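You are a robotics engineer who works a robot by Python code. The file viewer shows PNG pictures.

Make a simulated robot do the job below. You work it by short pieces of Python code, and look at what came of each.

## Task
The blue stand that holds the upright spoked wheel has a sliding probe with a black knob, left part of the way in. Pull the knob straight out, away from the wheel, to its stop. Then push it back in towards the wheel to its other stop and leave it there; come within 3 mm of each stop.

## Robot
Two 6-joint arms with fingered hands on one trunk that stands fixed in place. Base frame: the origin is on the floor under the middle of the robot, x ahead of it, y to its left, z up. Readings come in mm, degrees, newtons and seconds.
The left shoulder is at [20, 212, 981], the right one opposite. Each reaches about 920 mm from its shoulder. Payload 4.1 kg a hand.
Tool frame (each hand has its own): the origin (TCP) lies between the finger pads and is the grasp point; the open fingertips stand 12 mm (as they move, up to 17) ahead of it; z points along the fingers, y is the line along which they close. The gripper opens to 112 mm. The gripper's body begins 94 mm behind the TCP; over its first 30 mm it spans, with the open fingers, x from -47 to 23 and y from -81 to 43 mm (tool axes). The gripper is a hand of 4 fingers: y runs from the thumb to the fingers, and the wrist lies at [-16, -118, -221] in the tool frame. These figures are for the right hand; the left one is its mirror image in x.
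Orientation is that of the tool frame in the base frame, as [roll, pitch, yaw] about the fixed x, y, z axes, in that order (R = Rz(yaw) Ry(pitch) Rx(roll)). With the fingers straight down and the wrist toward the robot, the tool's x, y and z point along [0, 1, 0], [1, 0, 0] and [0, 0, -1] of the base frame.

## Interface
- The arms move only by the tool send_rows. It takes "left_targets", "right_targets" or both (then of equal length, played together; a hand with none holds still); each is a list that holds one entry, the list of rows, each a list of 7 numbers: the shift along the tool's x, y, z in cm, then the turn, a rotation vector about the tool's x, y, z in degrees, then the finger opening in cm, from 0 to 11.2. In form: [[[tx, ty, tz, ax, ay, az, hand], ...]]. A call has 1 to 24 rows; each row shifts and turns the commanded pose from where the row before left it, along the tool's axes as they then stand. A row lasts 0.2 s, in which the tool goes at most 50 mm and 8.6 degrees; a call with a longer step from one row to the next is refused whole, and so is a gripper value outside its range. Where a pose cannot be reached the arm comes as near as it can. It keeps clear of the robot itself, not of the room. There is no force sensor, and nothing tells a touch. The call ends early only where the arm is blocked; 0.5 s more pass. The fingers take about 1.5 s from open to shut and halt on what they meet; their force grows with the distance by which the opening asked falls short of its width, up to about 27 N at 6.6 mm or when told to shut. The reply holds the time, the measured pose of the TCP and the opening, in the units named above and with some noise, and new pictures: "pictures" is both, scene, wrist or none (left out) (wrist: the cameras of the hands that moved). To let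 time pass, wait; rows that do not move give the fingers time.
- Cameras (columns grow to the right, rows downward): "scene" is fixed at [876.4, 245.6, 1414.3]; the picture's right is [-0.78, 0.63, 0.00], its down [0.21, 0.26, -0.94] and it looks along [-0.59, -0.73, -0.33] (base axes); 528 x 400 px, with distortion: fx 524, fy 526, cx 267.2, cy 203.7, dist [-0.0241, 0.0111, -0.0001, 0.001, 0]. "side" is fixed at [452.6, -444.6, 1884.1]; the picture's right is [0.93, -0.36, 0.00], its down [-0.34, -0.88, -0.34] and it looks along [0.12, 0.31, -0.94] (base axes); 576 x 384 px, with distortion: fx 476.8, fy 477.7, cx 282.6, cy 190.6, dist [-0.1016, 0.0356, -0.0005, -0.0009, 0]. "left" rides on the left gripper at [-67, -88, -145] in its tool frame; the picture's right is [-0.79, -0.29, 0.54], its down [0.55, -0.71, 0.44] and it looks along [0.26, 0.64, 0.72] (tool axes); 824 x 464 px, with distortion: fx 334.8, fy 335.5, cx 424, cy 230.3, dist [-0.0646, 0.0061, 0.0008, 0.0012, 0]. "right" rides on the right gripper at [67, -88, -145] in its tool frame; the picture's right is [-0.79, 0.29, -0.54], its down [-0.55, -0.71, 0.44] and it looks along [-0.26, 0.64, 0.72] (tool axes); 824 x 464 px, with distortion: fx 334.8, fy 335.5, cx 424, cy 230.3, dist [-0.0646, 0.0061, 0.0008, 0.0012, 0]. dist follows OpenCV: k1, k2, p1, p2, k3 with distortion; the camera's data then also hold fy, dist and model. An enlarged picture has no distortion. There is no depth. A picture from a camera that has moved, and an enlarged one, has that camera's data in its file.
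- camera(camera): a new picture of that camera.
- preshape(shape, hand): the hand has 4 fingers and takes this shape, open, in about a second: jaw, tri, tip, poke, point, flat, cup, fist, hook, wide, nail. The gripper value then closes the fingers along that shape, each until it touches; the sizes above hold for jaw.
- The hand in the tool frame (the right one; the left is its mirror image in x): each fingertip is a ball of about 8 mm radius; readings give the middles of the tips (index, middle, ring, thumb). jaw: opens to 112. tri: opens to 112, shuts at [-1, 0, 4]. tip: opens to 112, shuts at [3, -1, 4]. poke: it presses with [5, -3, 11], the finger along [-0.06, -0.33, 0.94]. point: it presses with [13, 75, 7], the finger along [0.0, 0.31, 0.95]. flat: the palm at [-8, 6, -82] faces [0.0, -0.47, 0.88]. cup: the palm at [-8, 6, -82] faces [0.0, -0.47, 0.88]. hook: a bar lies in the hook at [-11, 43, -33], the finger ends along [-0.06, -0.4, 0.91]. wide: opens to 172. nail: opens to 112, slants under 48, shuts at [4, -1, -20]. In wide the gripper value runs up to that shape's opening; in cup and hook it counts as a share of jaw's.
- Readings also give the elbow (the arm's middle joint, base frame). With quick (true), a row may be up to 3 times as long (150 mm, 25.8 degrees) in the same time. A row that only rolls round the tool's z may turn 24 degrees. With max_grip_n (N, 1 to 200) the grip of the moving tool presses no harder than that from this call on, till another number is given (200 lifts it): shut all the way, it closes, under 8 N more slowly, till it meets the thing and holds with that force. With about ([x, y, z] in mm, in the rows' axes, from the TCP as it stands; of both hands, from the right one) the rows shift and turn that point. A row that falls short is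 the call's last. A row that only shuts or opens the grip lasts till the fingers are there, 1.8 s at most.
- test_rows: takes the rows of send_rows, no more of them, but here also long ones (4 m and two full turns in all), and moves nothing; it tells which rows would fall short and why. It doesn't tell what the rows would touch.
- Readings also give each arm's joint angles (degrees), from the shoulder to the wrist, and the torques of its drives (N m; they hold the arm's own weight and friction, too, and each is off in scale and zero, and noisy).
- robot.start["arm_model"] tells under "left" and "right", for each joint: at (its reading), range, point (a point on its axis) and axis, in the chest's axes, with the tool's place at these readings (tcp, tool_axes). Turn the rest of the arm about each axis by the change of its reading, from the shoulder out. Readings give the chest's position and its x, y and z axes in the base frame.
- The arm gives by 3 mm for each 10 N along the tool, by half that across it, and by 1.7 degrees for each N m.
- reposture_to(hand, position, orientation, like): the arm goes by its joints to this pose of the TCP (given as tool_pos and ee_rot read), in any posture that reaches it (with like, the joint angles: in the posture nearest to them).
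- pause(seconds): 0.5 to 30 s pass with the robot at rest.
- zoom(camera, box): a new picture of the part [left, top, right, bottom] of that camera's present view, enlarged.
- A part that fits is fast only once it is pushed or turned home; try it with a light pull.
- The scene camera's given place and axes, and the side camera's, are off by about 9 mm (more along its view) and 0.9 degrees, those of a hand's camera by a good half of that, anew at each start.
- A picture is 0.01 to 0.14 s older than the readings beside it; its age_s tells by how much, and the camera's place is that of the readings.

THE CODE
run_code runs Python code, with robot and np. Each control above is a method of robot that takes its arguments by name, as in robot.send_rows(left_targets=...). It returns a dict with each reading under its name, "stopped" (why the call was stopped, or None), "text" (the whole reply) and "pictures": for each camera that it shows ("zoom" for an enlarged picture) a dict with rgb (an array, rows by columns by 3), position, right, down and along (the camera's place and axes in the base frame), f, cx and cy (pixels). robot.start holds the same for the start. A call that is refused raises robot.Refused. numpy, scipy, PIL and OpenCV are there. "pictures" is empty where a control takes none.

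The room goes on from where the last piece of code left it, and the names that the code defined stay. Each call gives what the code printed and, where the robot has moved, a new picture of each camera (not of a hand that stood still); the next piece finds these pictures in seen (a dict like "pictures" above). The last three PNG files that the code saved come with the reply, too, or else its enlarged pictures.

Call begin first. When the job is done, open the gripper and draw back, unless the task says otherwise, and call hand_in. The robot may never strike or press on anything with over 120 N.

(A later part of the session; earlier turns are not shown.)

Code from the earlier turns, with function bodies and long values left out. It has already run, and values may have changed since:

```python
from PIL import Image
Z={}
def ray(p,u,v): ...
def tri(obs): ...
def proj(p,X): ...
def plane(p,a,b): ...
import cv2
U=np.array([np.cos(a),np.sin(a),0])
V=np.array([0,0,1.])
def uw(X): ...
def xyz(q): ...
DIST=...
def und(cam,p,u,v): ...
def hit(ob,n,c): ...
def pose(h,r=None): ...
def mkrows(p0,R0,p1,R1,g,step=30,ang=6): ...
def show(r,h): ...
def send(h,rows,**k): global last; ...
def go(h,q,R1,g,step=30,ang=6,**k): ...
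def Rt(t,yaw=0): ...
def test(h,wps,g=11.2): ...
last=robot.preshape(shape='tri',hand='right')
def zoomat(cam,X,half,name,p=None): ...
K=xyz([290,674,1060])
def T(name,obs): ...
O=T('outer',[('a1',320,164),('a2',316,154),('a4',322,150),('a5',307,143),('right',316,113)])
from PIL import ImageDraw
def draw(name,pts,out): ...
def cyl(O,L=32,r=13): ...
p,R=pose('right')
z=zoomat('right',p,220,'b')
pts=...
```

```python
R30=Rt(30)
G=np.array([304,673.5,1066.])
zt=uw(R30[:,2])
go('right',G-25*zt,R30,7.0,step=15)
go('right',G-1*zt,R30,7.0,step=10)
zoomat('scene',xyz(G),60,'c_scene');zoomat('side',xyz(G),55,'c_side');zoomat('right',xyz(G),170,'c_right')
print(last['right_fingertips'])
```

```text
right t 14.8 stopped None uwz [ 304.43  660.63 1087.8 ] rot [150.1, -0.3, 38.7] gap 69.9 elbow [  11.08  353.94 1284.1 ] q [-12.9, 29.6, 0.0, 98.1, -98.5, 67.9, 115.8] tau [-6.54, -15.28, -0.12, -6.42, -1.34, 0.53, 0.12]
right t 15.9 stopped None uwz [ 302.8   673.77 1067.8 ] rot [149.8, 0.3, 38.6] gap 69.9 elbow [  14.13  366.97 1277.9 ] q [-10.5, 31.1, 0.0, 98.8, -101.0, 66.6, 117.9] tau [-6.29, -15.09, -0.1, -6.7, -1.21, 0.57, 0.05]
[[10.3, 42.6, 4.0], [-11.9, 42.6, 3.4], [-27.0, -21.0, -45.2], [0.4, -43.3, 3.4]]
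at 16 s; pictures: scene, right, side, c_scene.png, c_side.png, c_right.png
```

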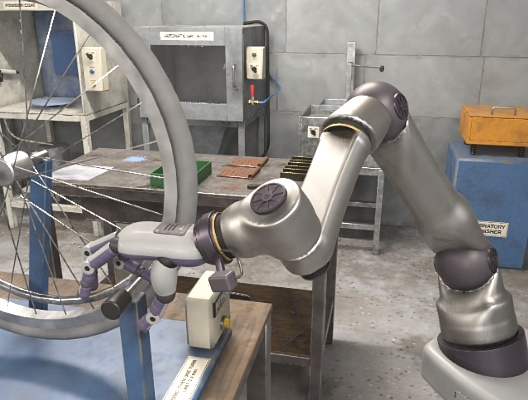

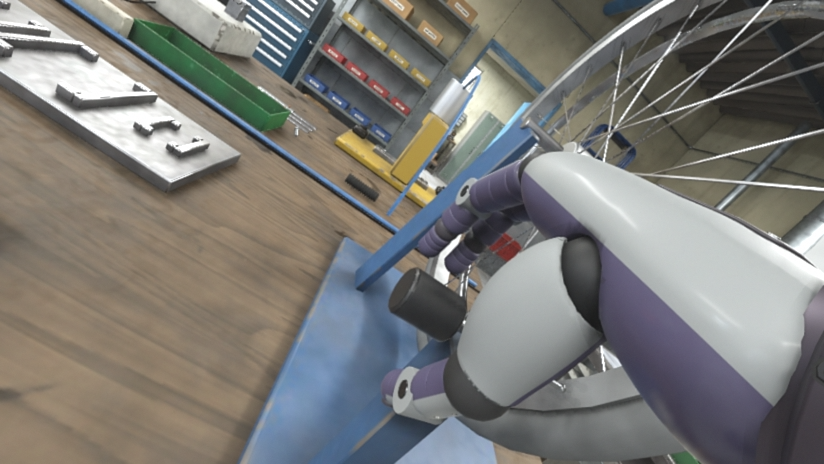

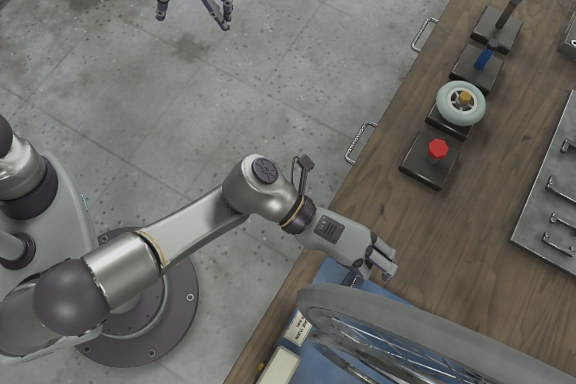

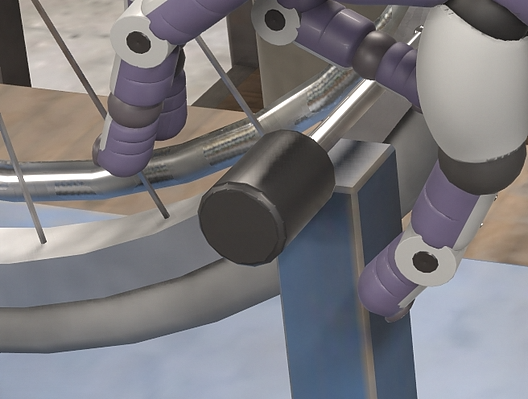

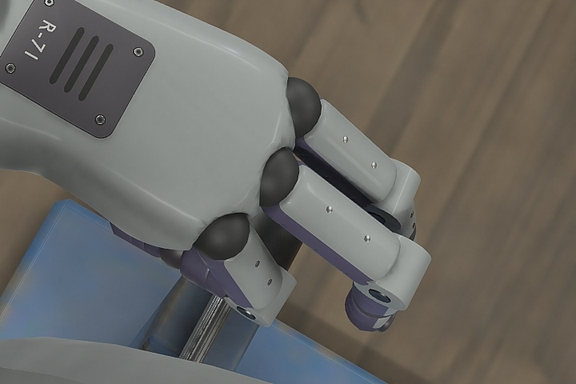

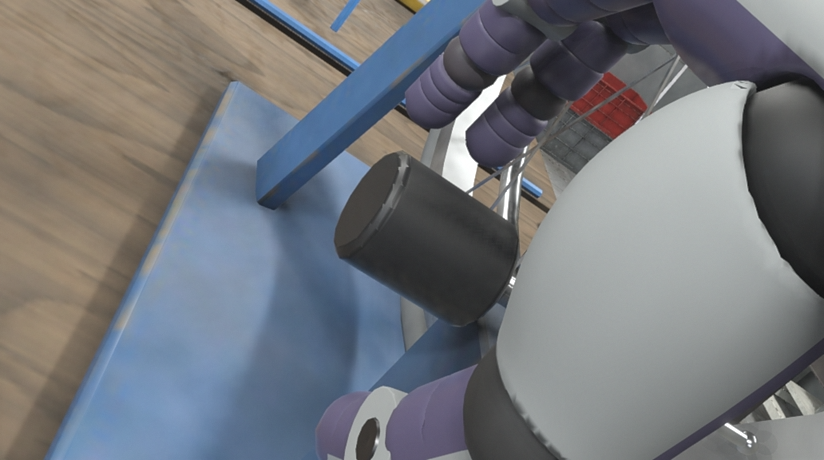

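```python
o=T('outer',[('c_scene',240,222),('c_right',368,203)])
i=T('index',[('c_scene',126,152),('c_right',433,103)])
t=T('thumb',[('c_scene',385,290),('c_right',350,428)])
p,R=pose('right')
for f in last['right_fingertips']:print(uw(p+R@np.array(f)))
print('outer - mid(index,thumb) in tool axes',R.T@xyz(o-(i+t)/2))
send('right',[[0,0,0,0,0,0,4.2]])
zoomat('scene',xyz(G),50,'d_scene');zoomat('right',xyz(G),170,'d_right')
print(last['right_fingertips'])
```

```text
outer [ 314.74  676.82 1063.46] [0.7, 0.7]
index [ 305.21  717.83 1077.07] [0.0, 0.0]
thumb [ 298.46  641.41 1036.32] [0.2, 0.2]
[ 313.26  712.58 1085.72]
[ 291.06  712.32 1086.35]
[ 275.87  632.93 1096.44]
[ 303.    638.05 1043.08]
outer - mid(index,thumb) in tool axes [12.87  1.04 -7.3 ]
right t 17.4 stopped None uwz [ 303.    673.67 1067.9 ] rot [149.8, 0.2, 38.7] gap 39.9 elbow [  14.13  366.97 1277.9 ] q [-10.5, 31.1, 0.0, 98.7, -101.0, 66.6, 117.9] tau [-6.57, -15.4, -0.16, -6.56, -1.25, 0.66, 0.1]
[[8.6, 28.7, 4.7], [-10.6, 28.5, 4.3], [-27.0, -21.0, -45.2], [-0.4, -29.4, 3.1]]
at 17 s; pictures: scene, right, side, d_scene.png, d_right.png
```

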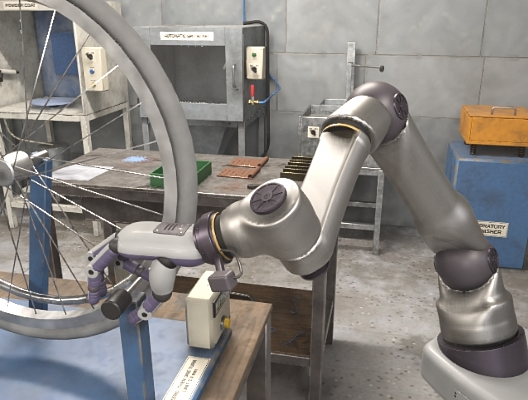

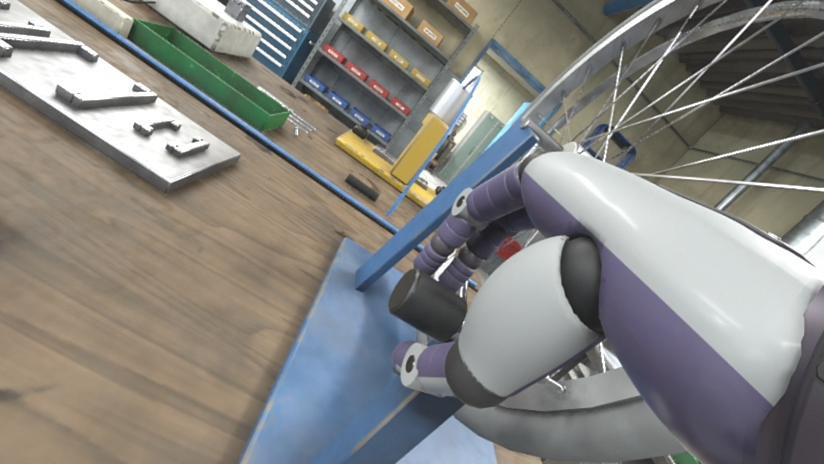

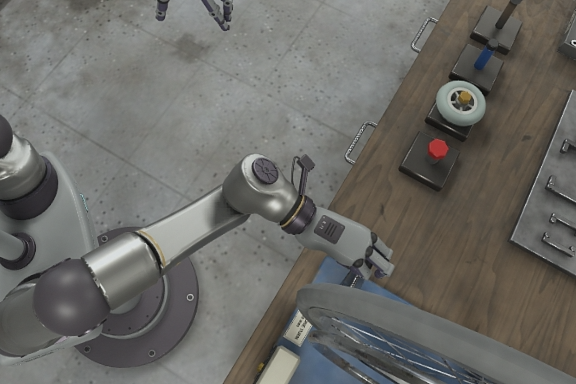

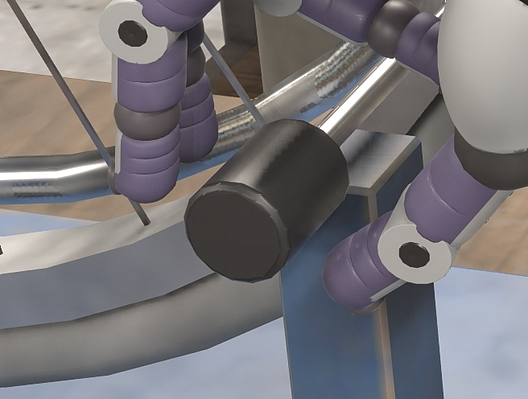

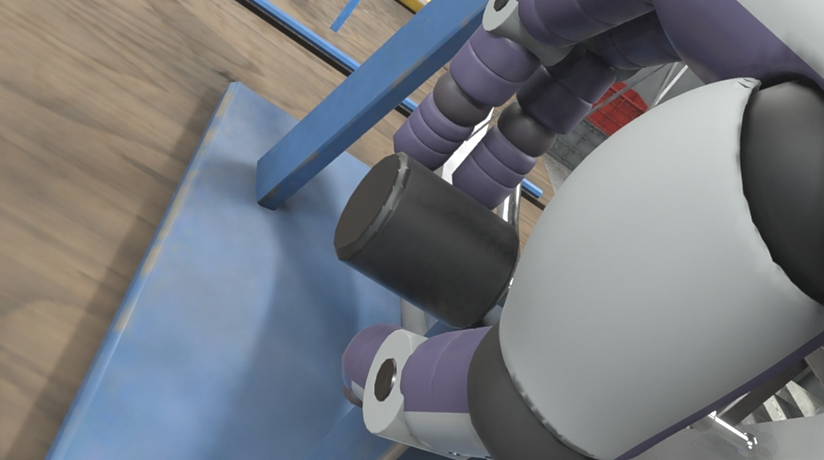

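```python
send('right',[[0.1,0.05,-0.45,0,0,0,4.2]])
send('right',[[0,0,0,0,0,0,0.0],[0,0,0,0,0,0,0.0]],max_grip_n=12)
print(last['right_fingertips'])
SB=[60,255,190,345];RB=[330,240,640,420]
def shot(n):
    out=[]
    for cam,box in (('scene',[75,258,175,334]),('right',RB)):
        z=robot.zoom(camera=cam,box=box)['pictures']['zoom'];Z[n+cam]=z;Image.fromarray(z['rgb']).save(n+cam+'.png')
shot('g0')
P0=uw(pose('right')[0])
```

```text
right t 18.0 stopped None uwz [ 304.09  672.62 1071.4 ] rot [149.8, 0.2, 38.7] gap 40.8 elbow [  15.05  361.95 1277.9 ] q [-11.0, 30.9, 0.0, 98.2, -100.3, 66.9, 117.1] tau [-6.61, -15.16, -0.01, -6.75, -1.19, 0.58, 0.06]
right t 19.7 stopped None uwz [ 302.91  671.05 1071.7 ] rot [149.8, 0.3, 38.6] gap 24.4 elbow [  13.37  362.79 1278.3 ] q [-10.9, 30.9, 0.0, 98.3, -100.5, 66.8, 117.2] tau [-6.87, -16.39, -0.04, -6.93, -1.47, 0.75, 0.14]
[[7.9, 18.9, 4.2], [-11.6, 18.8, 3.8], [-26.9, -24.1, -57.0], [0.3, -20.6, 2.5]]
at 20 s; pictures: scene, right, side, g0scene.png, g0right.png
```

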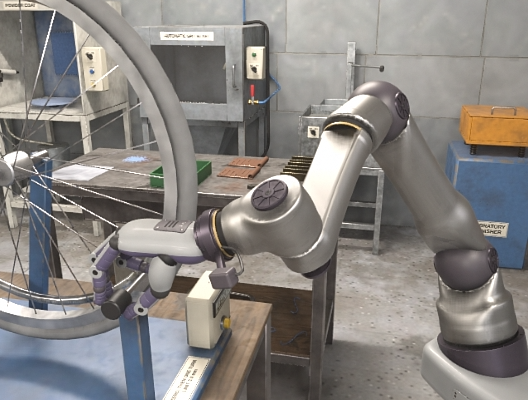

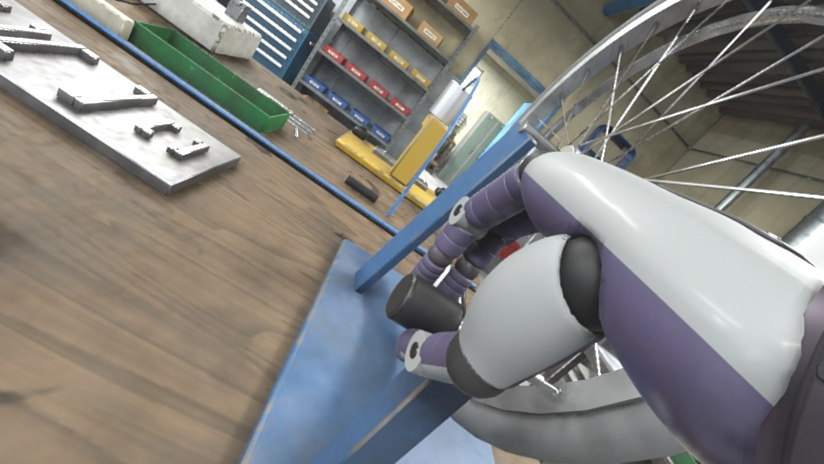

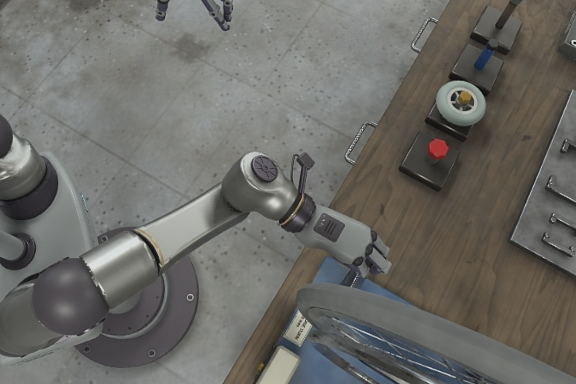

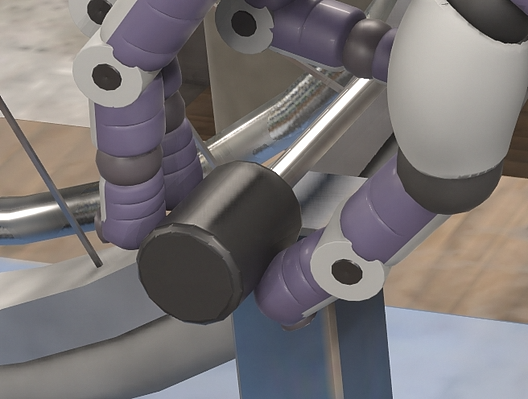

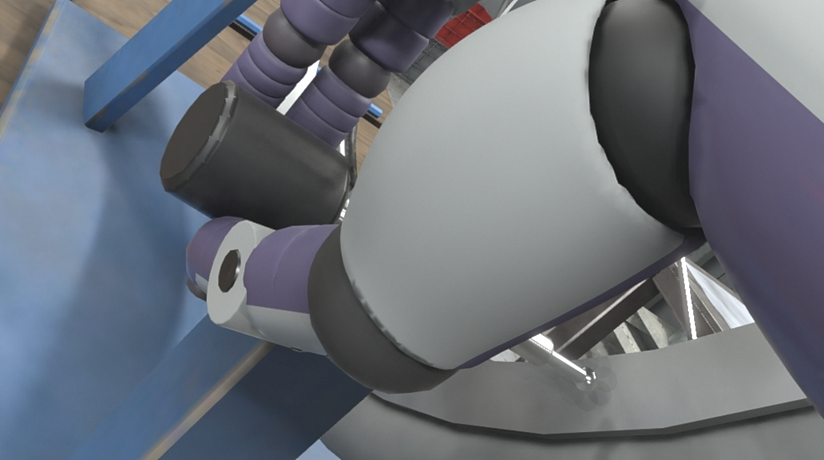

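```python
def match(a,b,c,h,s=140):
    A=cv2.cvtColor(Z[a]['rgb'],cv2.COLOR_RGB2GRAY);B=cv2.cvtColor(Z[b]['rgb'],cv2.COLOR_RGB2GRAY)
    t=A[c[1]-h:c[1]+h+1,c[0]-h:c[0]+h+1]
    x0=max(0,c[0]-h-s);y0=max(0,c[1]-h-s)
    m=cv2.matchTemplate(B[y0:c[1]+h+s,x0:c[0]+h+s],t,cv2.TM_CCOEFF_NORMED)
    _,v,_,l=cv2.minMaxLoc(m);return (x0+l[0]+h,y0+l[1]+h),round(v,2)
def along(name,px,Q0):
    us=np.arange(-60,120,0.05);e=[np.linalg.norm(proj(Z[name],xyz(Q0+np.array([u,0,0])))-px) for u in us];k=np.argmin(e);return us[k],e[k]
Qs=uw(hit((Z['g0scene'],188,273),U,318))
def meas(n):
    px,v=match('g0scene',n+'scene',(188,273),42)
    print(n,'hand',uw(pose('right')[0])-P0,'knob in scene',px,v,'moved/resid',np.round(along(n+'scene',np.array(px),Qs),1),'knob in hand cam',match('g0right',n+'right',(196,135),45,60))
send('right',[[0.2,0,0,0,0,0,0.0]]*4)
shot('g1');meas('g1')
```

```text
right t 21.0 stopped None uwz [ 311.52  672.27 1070.7 ] rot [149.8, 0.3, 38.6] gap 24.0 elbow [  21.07  363.55 1275.  ] q [-11.4, 32.1, 0.0, 96.6, -100.0, 67.2, 116.6] tau [-8.31, -14.66, -0.05, -6.75, -1.38, -0.03, 0.11]
g1 hand [ 8.61  1.23 -1.  ] knob in scene (173, 287) 0.91 moved/resid [6.8 1. ] knob in hand cam ((198, 135), 0.97)
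at 21 s; pictures: scene, right, side, g1scene.png, g1right.png
```

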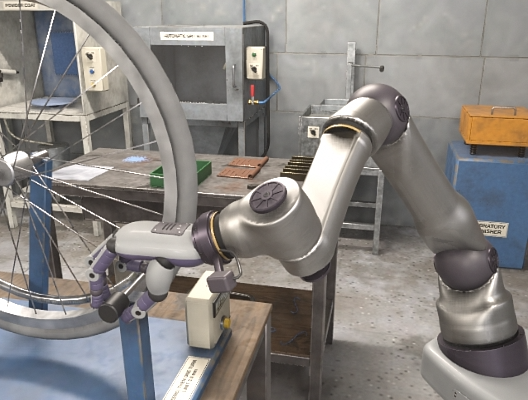

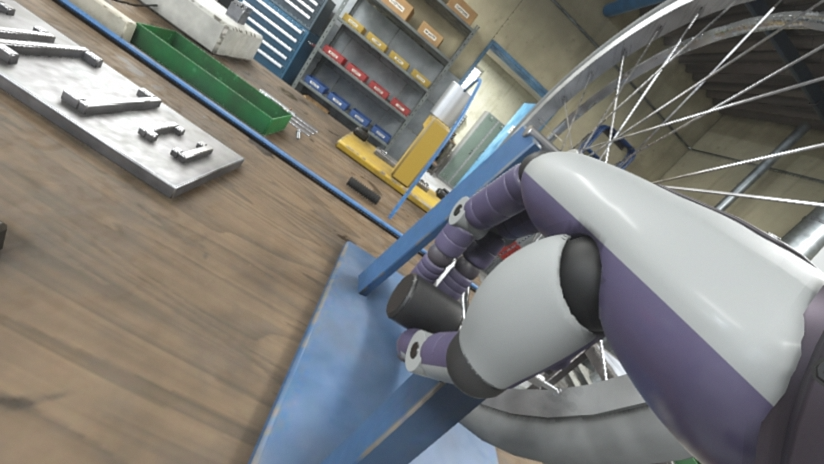

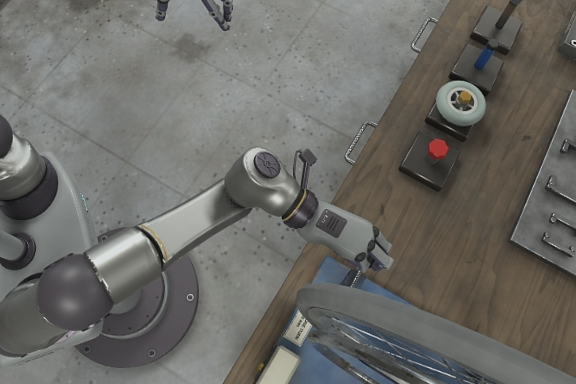

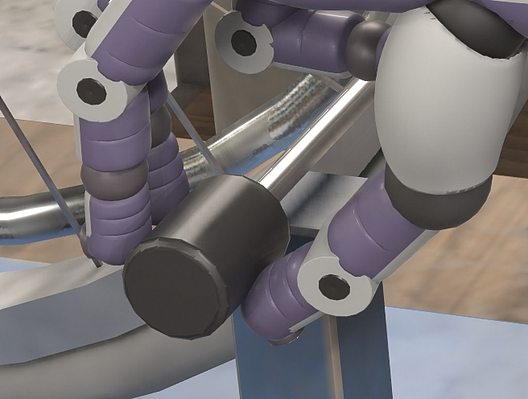

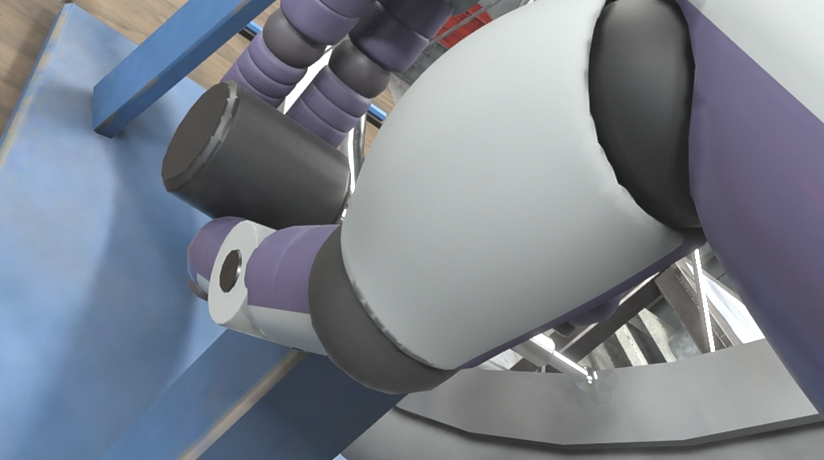

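```python
def meas(n):
    px,v=match('g0scene',n+'scene',(188,273),42)
    m,e=along(n+'scene',np.array(px),Qs);hc=match('g0right',n+'right',(196,135),45,60)
    print('  ',n,'hand',uw(pose('right')[0])-P0,'scene',px,v,'moved %.1f resid %.1f'%(m,e),'handcam',hc,'ball',match('g0right',n+'right',(590,376),9,40))
    return m,hc[0][0]-196
prev=6.8
for k in range(2,7):
    send('right',[[0.2,0,0,0,0,0,0.0]]*2)
    shot(f'g{k}');m,s=meas(f'g{k}')
    if m-prev<2.5 or s>8:break
    prev=m
```

```text
right t 22.0 stopped None uwz [ 316.85  672.17 1071.7 ] rot [149.8, 0.2, 38.7] gap 24.0 elbow [  24.59  366.99 1271.  ] q [-11.6, 32.7, 0.0, 95.7, -99.7, 67.2, 116.3] tau [-8.12, -15.03, -0.09, -6.87, -1.45, 0.05, 0.13]
   g2 hand [13.93  1.12  0.  ] scene (165, 297) 0.9 moved 11.0 resid 0.2 handcam ((198, 135), 0.91) ball ((591, 375), 0.91)
right t 22.5 stopped None uwz [ 317.5   671.66 1070.6 ] rot [149.9, 0.3, 38.5] gap 23.9 elbow [  29.47  365.51 1271.2 ] q [-11.8, 33.1, 0.0, 95.1, -99.4, 67.4, 116.0] tau [-9.92, -14.27, -0.06, -7.08, -1.79, -0.61, 0.24]
   g3 hand [14.59  0.62 -1.1 ] scene (160, 301) 0.92 moved 13.1 resid 0.6 handcam ((199, 135), 0.88) ball ((592, 376), 0.91)
at 23 s; pictures: scene, right, side, g2right.png, g3scene.png, g3right.png
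```

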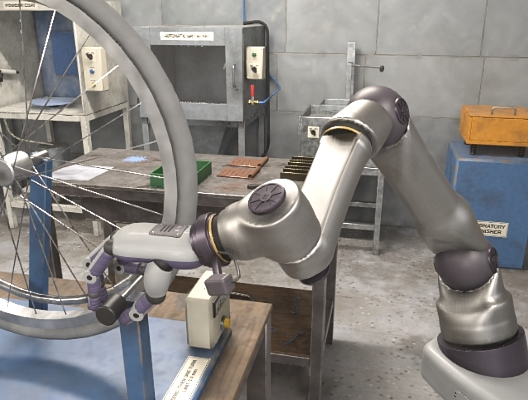

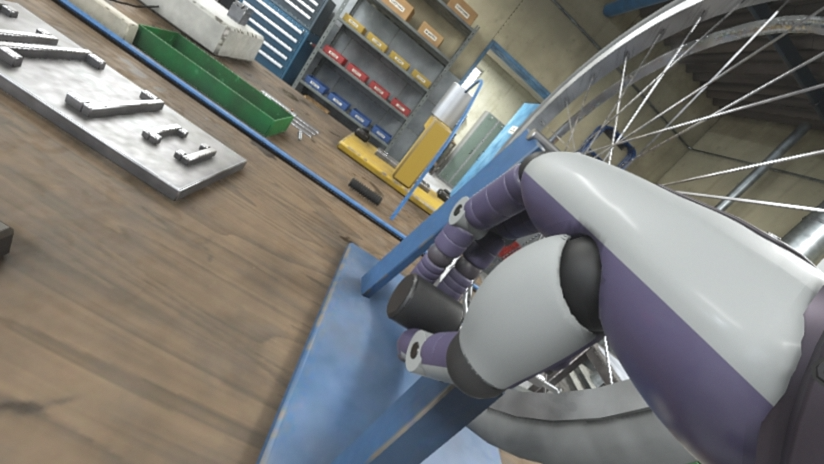

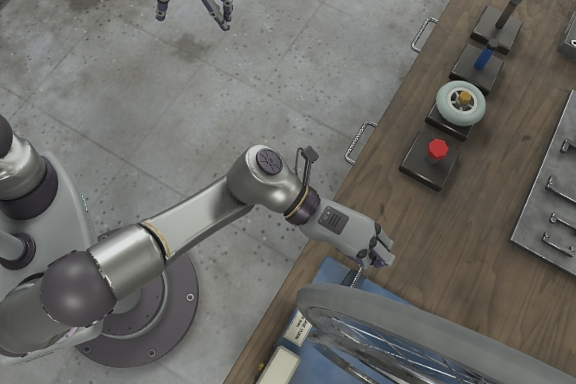

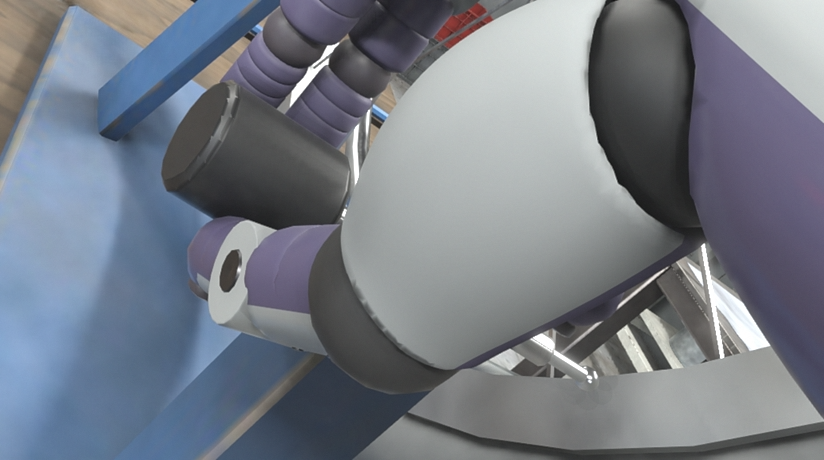

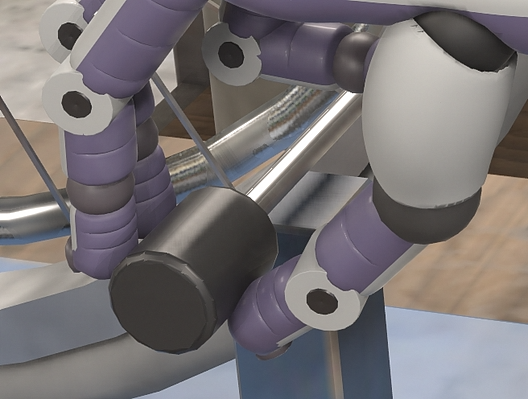

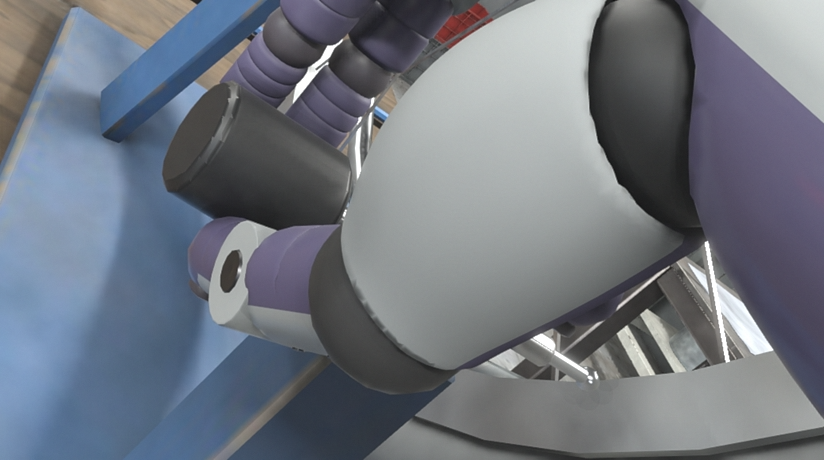

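```python
for k in range(4,6):
    send('right',[[0.15,0,0,0,0,0,0.0]]*2)
    shot(f'g{k}');m,s=meas(f'g{k}')
print('post',match('g0scene','g5scene',(345,370),25,20))
```

```text
right t 23.2 stopped None uwz [ 319.58  672.42 1070.8 ] rot [150.1, 0.2, 38.4] gap 24.1 elbow [  31.11  365.53 1268.2 ] q [-11.9, 33.5, 0.0, 94.4, -99.1, 67.6, 115.6] tau [-11.49, -14.56, -0.04, -8.18, -2.57, -1.37, 0.44]
   g4 hand [16.67  1.37 -0.9 ] scene (160, 301) 0.92 moved 13.1 resid 0.6 handcam ((206, 139), 0.94) ball ((597, 378), 0.91)
right t 24.0 stopped None uwz [ 322.6   672.65 1069.5 ] rot [150.2, 0.3, 38.3] gap 23.7 elbow [  31.54  365.49 1266.6 ] q [-11.9, 34.1, 0.0, 93.7, -98.9, 67.6, 115.4] tau [-12.01, -15.23, -0.04, -7.99, -2.73, -1.28, 0.49]
   g5 hand [19.68  1.6  -2.2 ] scene (160, 301) 0.91 moved 13.1 resid 0.6 handcam ((223, 144), 0.92) ball ((612, 383), 0.94)
post ((345, 372), 0.98)
at 24 s; pictures: scene, right, side, g4right.png, g5scene.png, g5right.png
```

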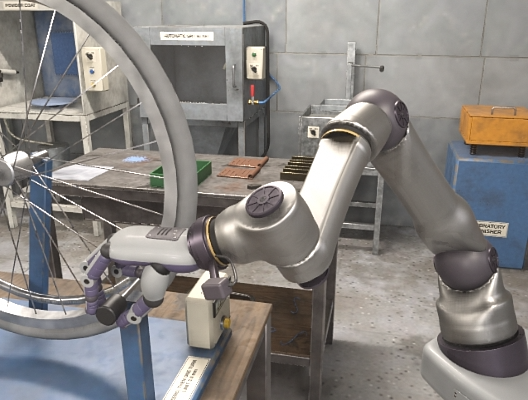

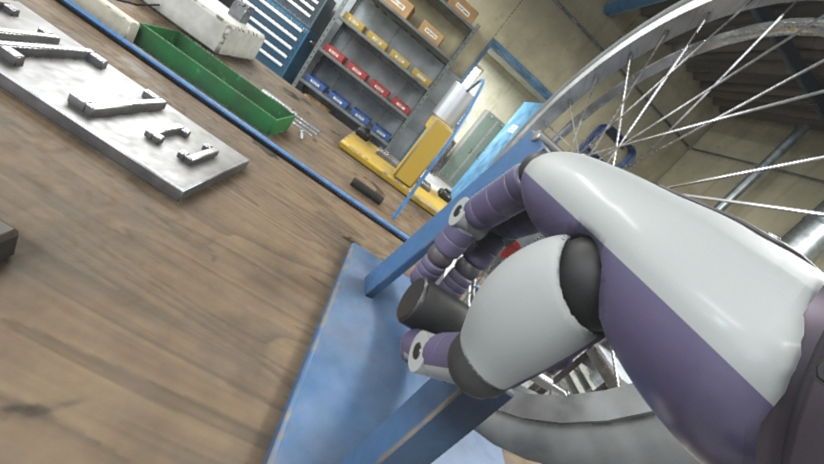

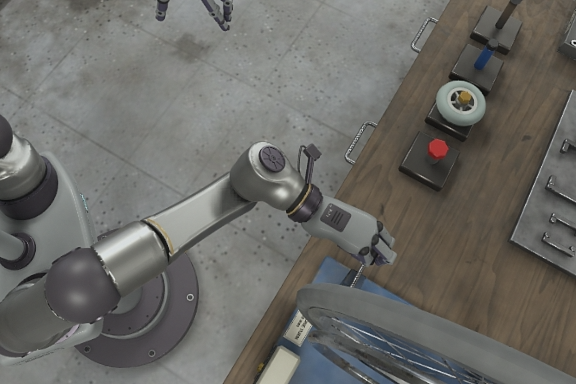

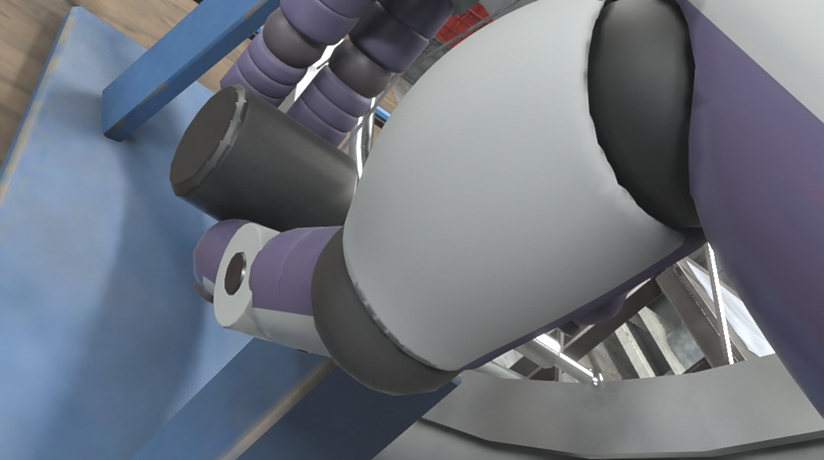

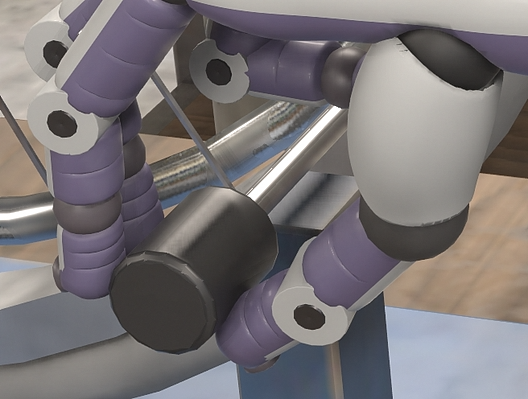

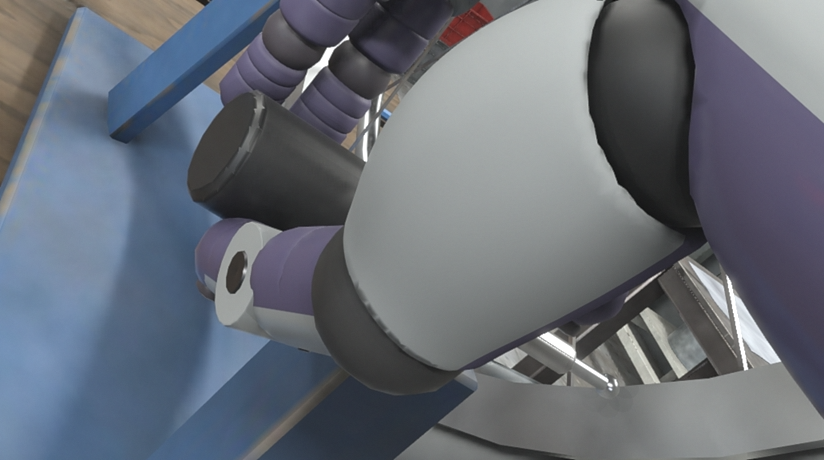

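```python
send('right',[[-0.2,0,0,0,0,0,0.0]]*7)
shot('h0');prev,s=meas('h0')
for k in range(1,9):
    send('right',[[-0.15,0,0,0,0,0,0.0]]*2)
    shot(f'h{k}');m,s=meas(f'h{k}')
    if prev-m<1.5:break
    prev=m
```

```text
right t 25.9 stopped None uwz [ 313.84  673.22 1069.6 ] rot [150.1, 0.3, 38.9] gap 23.2 elbow [  21.99  364.15 1273.5 ] q [-11.3, 32.2, 0.0, 96.6, -100.1, 66.8, 116.6] tau [-7.56, -17.64, -0.03, -6.64, -1.36, 1.11, 0.16]
   h0 hand [10.92  2.17 -2.1 ] scene (176, 285) 0.93 moved 5.6 resid 0.2 handcam ((217, 138), 0.96) ball ((608, 381), 0.92)
right t 26.6 stopped None uwz [ 310.29  672.7  1068.7 ] rot [150.1, 0.3, 38.9] gap 23.2 elbow [  21.13  363.47 1276.9 ] q [-11.1, 31.8, 0.0, 97.2, -100.2, 66.7, 116.7] tau [-8.09, -18.78, -0.12, -7.3, -1.72, 1.32, 0.19]
   h1 hand [ 7.38  1.65 -3.  ] scene (183, 278) 0.97 moved 2.3 resid 0.1 handcam ((217, 136), 0.95) ball ((608, 380), 0.97)
right t 27.4 stopped None uwz [ 306.68  672.26 1069.1 ] rot [150.0, 0.3, 38.6] gap 22.9 elbow [  16.8   362.96 1278.2 ] q [-11.0, 31.5, 0.0, 97.7, -100.4, 66.8, 117.1] tau [-8.51, -18.09, -0.13, -7.97, -1.87, 1.34, 0.17]
   h2 hand [ 3.77  1.21 -2.6 ] scene (190, 271) 0.99 moved -1.0 resid 0.1 handcam ((216, 138), 0.94) ball ((608, 381), 0.94)
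right t 28.0 stopped None uwz [ 303.5   672.41 1070.2 ] rot [149.8, 0.3, 38.7] gap 22.8 elbow [  14.34  364.46 1277.4 ] q [-10.8, 31.1, 0.0, 98.4, -100.7, 66.9, 117.5] tau [-8.04, -17.49, -0.06, -6.65, -1.53, 1.03, 0.16]
   h3 hand [ 0.58  1.36 -1.5 ] scene (194, 267) 0.97 moved -3.0 resid 0.2 handcam ((217, 137), 0.91) ball ((607, 379), 0.94)
right t 28.9 stopped None uwz [ 302.56  672.94 1069.4 ] rot [149.9, 0.3, 38.6] gap 22.8 elbow [  13.77  362.6  1278.4 ] q [-10.7, 30.7, 0.0, 99.0, -100.9, 66.8, 117.7] tau [-6.84, -17.73, -0.02, -6.81, -1.4, 1.38, 0.13]
   h4 hand [-0.35  1.89 -2.3 ] scene (199, 261) 0.97 moved -5.6 resid 0.4 handcam ((216, 138), 0.91) ball ((607, 379), 0.77)
right t 29.6 stopped None uwz [ 300.22  672.99 1069.4 ] rot [149.9, 0.2, 38.8] gap 22.9 elbow [   8.58  365.11 1275.7 ] q [-10.5, 30.4, 0.0, 99.4, -101.0, 66.6, 117.8] tau [-6.53, -18.95, -0.12, -7.2, -1.31, 2.08, 0.04]
   h5 hand [-2.7   1.94 -2.3 ] scene (202, 258) 0.97 moved -7.1 resid 0.3 handcam ((214, 135), 0.92) ball ((601, 376), 0.81)
at 30 s; pictures: scene, right, side, h4right.png, h5scene.png, h5right.png
```

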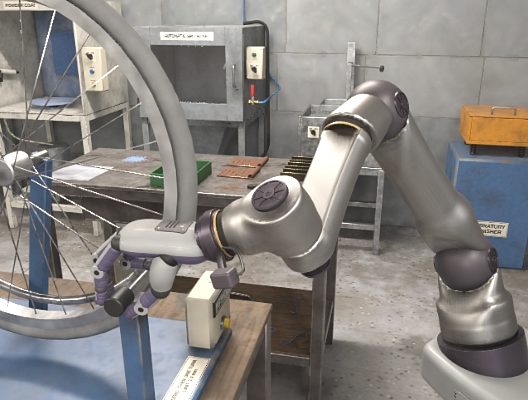

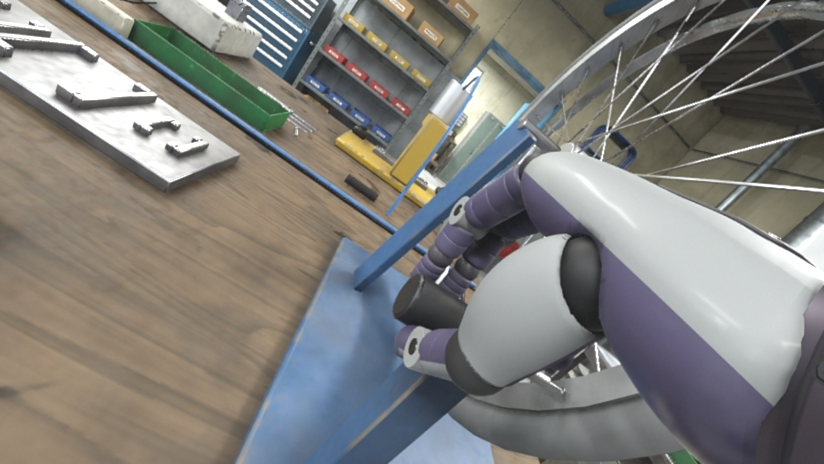

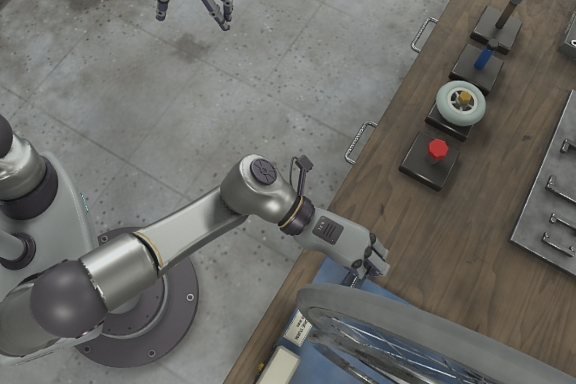

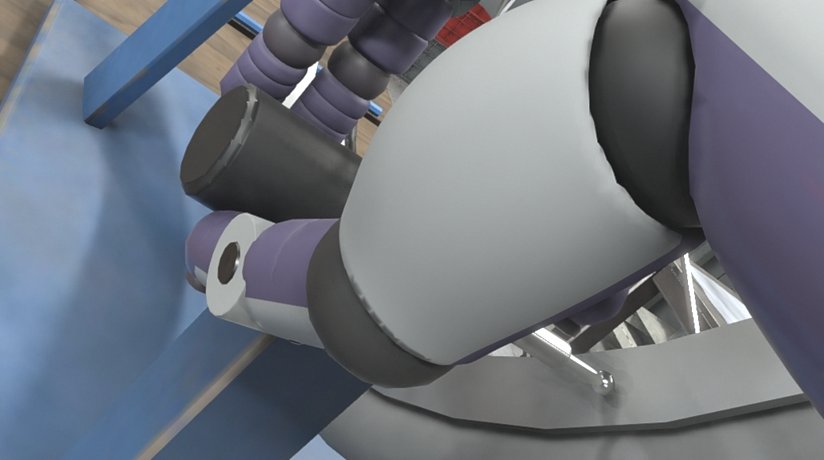

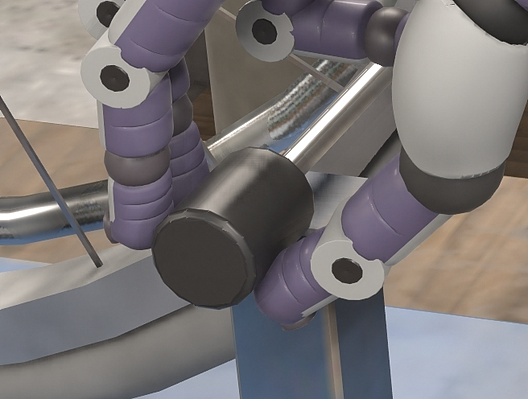

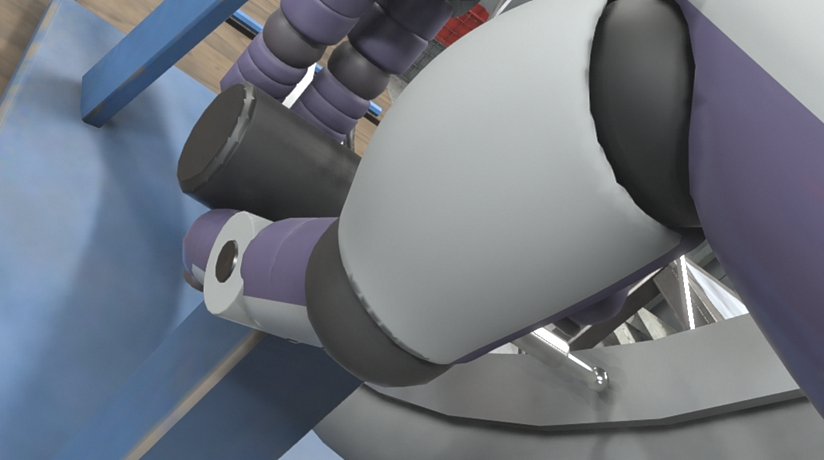

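```python
for k in range(6,8):
    send('right',[[-0.125,0,0,0,0,0,0.0]]*2)
    shot(f'h{k}');m,s=meas(f'h{k}')
z=robot.zoom(camera='right',box=[490,350,630,428])['pictures']['zoom'];Image.fromarray(z['rgb']).save('tip.png')
```

```text
right t 30.2 stopped None uwz [ 299.54  672.71 1069.4 ] rot [149.9, 0.2, 38.9] gap 23.3 elbow [  13.79  365.3  1279.2 ] q [-10.4, 30.2, 0.0, 99.8, -101.2, 66.5, 118.0] tau [-4.77, -19.62, -0.03, -6.56, -1.02, 2.58, -0.11]
   h6 hand [-3.37  1.66 -2.3 ] scene (202, 258) 0.97 moved -7.1 resid 0.3 handcam ((211, 133), 0.93) ball ((600, 373), 0.77)
right t 31.0 stopped None uwz [ 296.3  672.3 1069. ] rot [149.9, 0.2, 38.9] gap 24.7 elbow [   6.97  366.65 1278.4 ] q [-10.3, 29.8, 0.0, 100.4, -101.5, 66.4, 118.4] tau [-5.42, -20.03, -0.12, -6.19, -0.61, 3.0, -0.22]
   h7 hand [-6.62  1.25 -2.7 ] scene (202, 258) 0.97 moved -7.1 resid 0.3 handcam ((204, 126), 0.96) ball ((595, 367), 0.77)
at 31 s; pictures: scene, side, h7scene.png, h7right.png, tip.png
```

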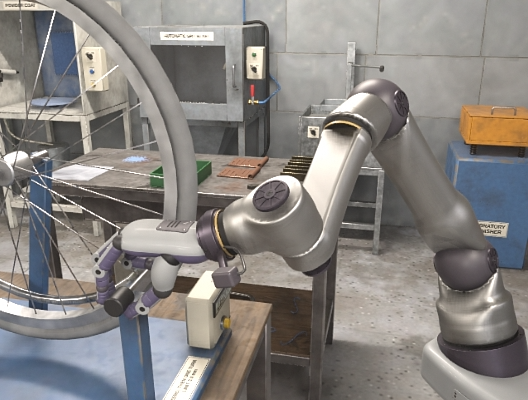

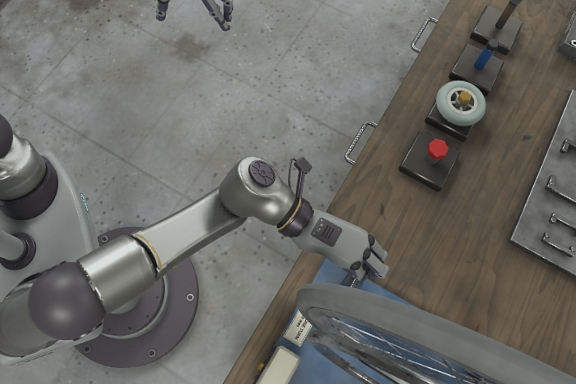

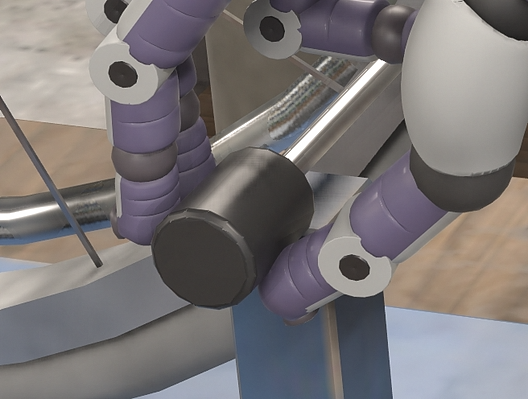

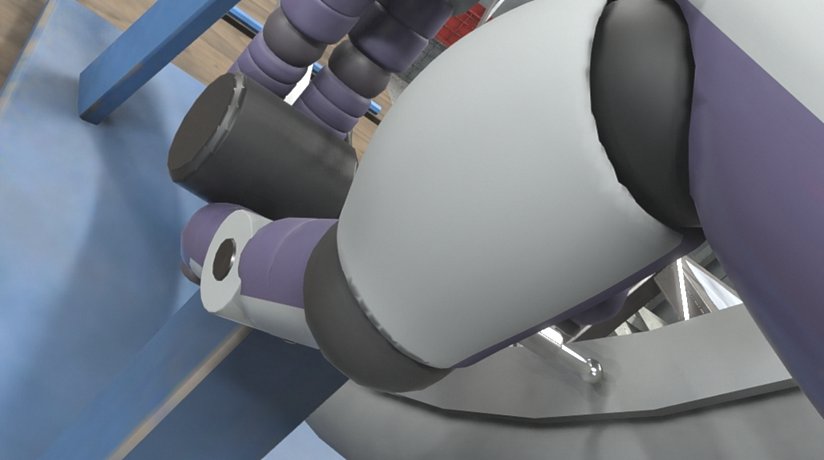

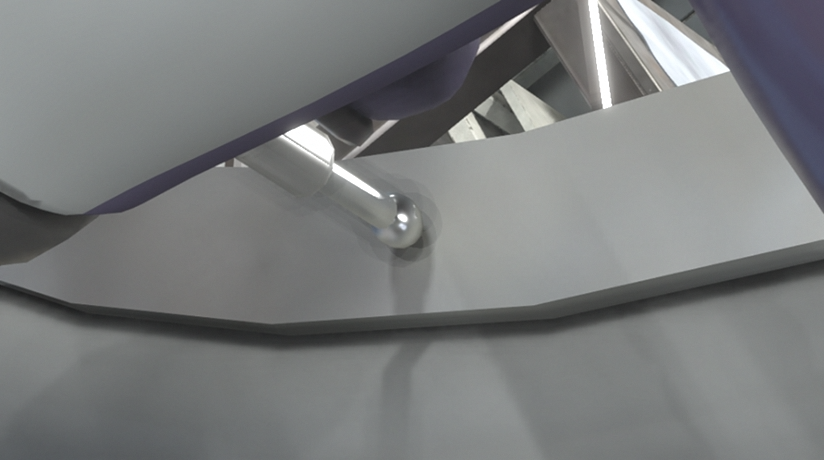

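```python
send('right',[[0.15,0,0,0,0,0,0.0]])
send('right',[[0,0,0,0,0,0,6.5],[0,0,0,0,0,0,6.5]])
shot('r0');meas('r0')
send('right',[[0.15,0,-1.5,0,0,0,6.5]]*4)
shot('r1');meas('r1')
```

```text
right t 31.4 stopped None uwz [ 296.39  672.5  1069.1 ] rot [149.9, 0.2, 38.9] gap 23.8 elbow [   8.77  361.82 1280.  ] q [-10.3, 29.9, 0.0, 100.3, -101.4, 66.4, 118.3] tau [-5.56, -18.76, -0.07, -6.92, -0.85, 2.72, -0.19]
right t 33.3 stopped None uwz [ 293.12  671.31 1072.5 ] rot [149.7, 0.3, 38.3] gap 63.8 elbow [   6.76  362.9  1282.8 ] q [-10.5, 29.6, 0.0, 100.4, -101.2, 66.9, 118.3] tau [-6.46, -14.93, -0.08, -6.55, -1.26, 0.67, 0.09]
   r0 hand [-9.79  0.26  0.8 ] scene (202, 258) 0.94 moved -7.1 resid 0.3 handcam ((183, 129), 0.99) ball ((575, 367), 0.76)
right t 34.5 stopped None uwz [ 299.48  642.76 1123.4 ] rot [149.7, 0.2, 38.5] gap 64.4 elbow [  -0.18  342.55 1296.1 ] q [-16.5, 27.3, 0.0, 96.6, -95.0, 70.9, 111.0] tau [-6.27, -14.52, -0.16, -6.34, -1.43, 0.6, 0.14]
   r1 hand [ -3.44 -28.29  51.7 ] scene (202, 258) 0.93 moved -7.1 resid 0.3 handcam ((255, 153), 0.5) ball ((624, 414), 0.26)
at 34 s; pictures: scene, right, side, r0right.png, r1scene.png, r1right.png
```

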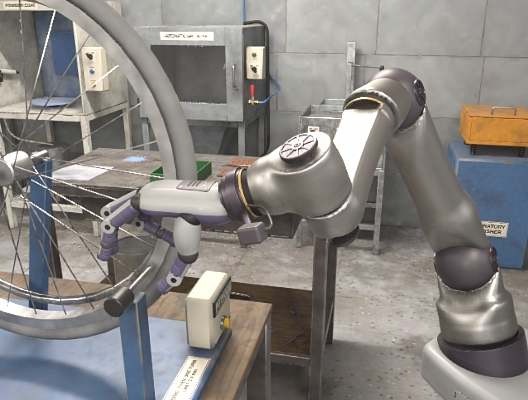

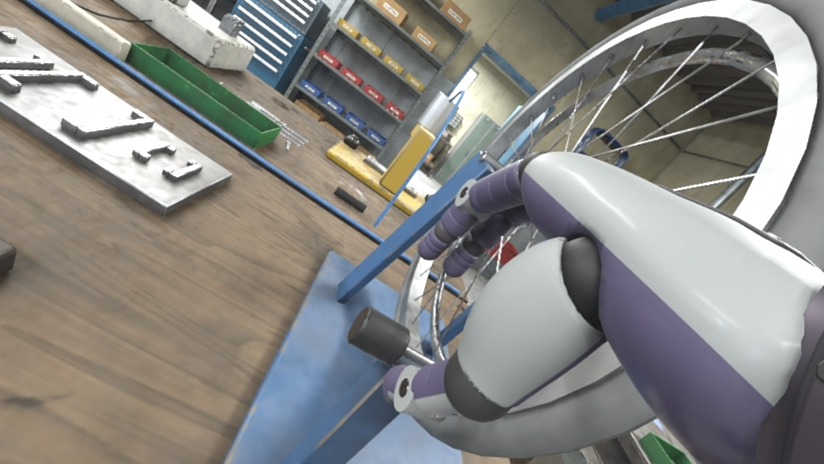

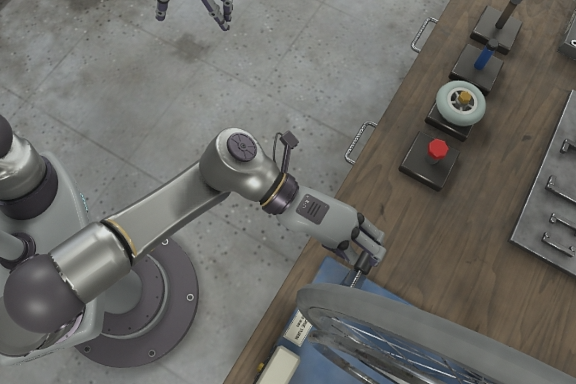

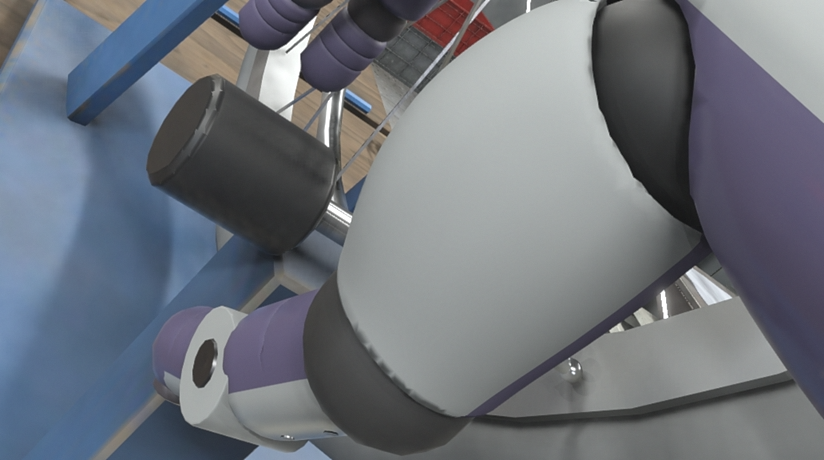

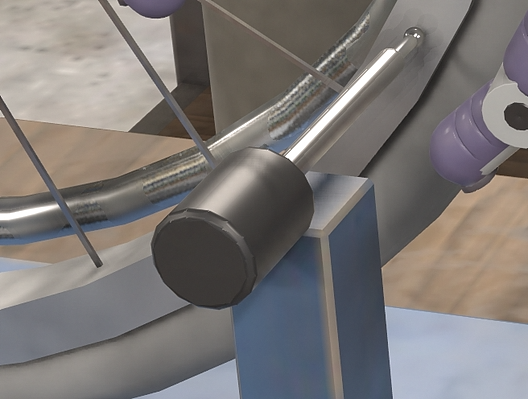

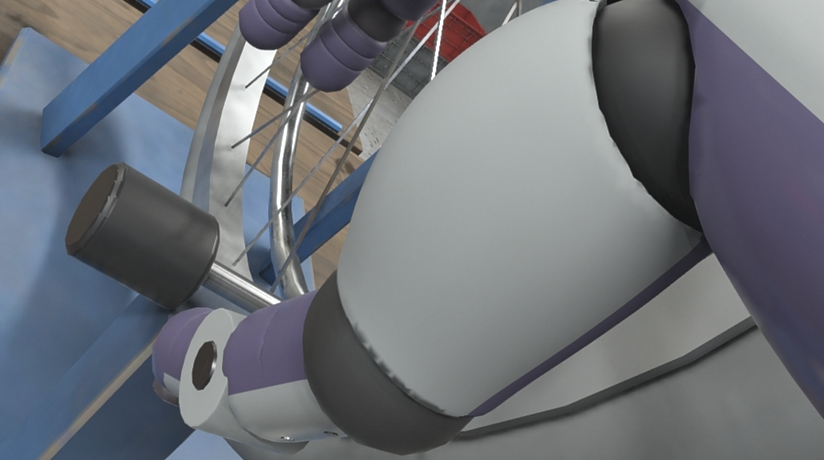

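```python
go('right',[320,560,1180],R30,6.5)
go('right',[310,440,1200],R30,11.2)
last=robot.pause(seconds=3)
shot('e');meas('e')
z=robot.zoom(camera='side',box=[325,230,405,310])['pictures']['zoom']
Image.fromarray(np.hstack([Z['side']['rgb'],z['rgb']])).save('side_before_after.png')
```

```text
right t 35.8 stopped None uwz [ 320.58  559.37 1180.4 ] rot [150.1, -0.3, 38.5] gap 64.4 elbow [   9.66  300.3  1312.8 ] q [-29.1, 26.6, 0.0, 92.1, -86.8, 81.1, 106.0] tau [-5.3, -12.05, -0.06, -6.66, -1.51, 0.38, 0.06]
right t 37.3 stopped None uwz [ 311.97  440.07 1199.1 ] rot [149.7, -0.1, 38.6] gap 112.0 elbow [  -6.23  252.   1329.7 ] q [-44.1, 24.7, 0.0, 97.7, -79.6, 93.8, 110.8] tau [-4.61, -11.03, -0.01, -6.5, -1.56, 0.56, 0.08]
   e hand [   9.19 -230.99  127.2 ] scene (202, 258) 0.93 moved -7.1 resid 0.3 handcam ((221, 75), 0.44) ball ((572, 368), 0.48)
at 40 s; pictures: scene, right, side, escene.png, eright.png, side_before_after.png
```

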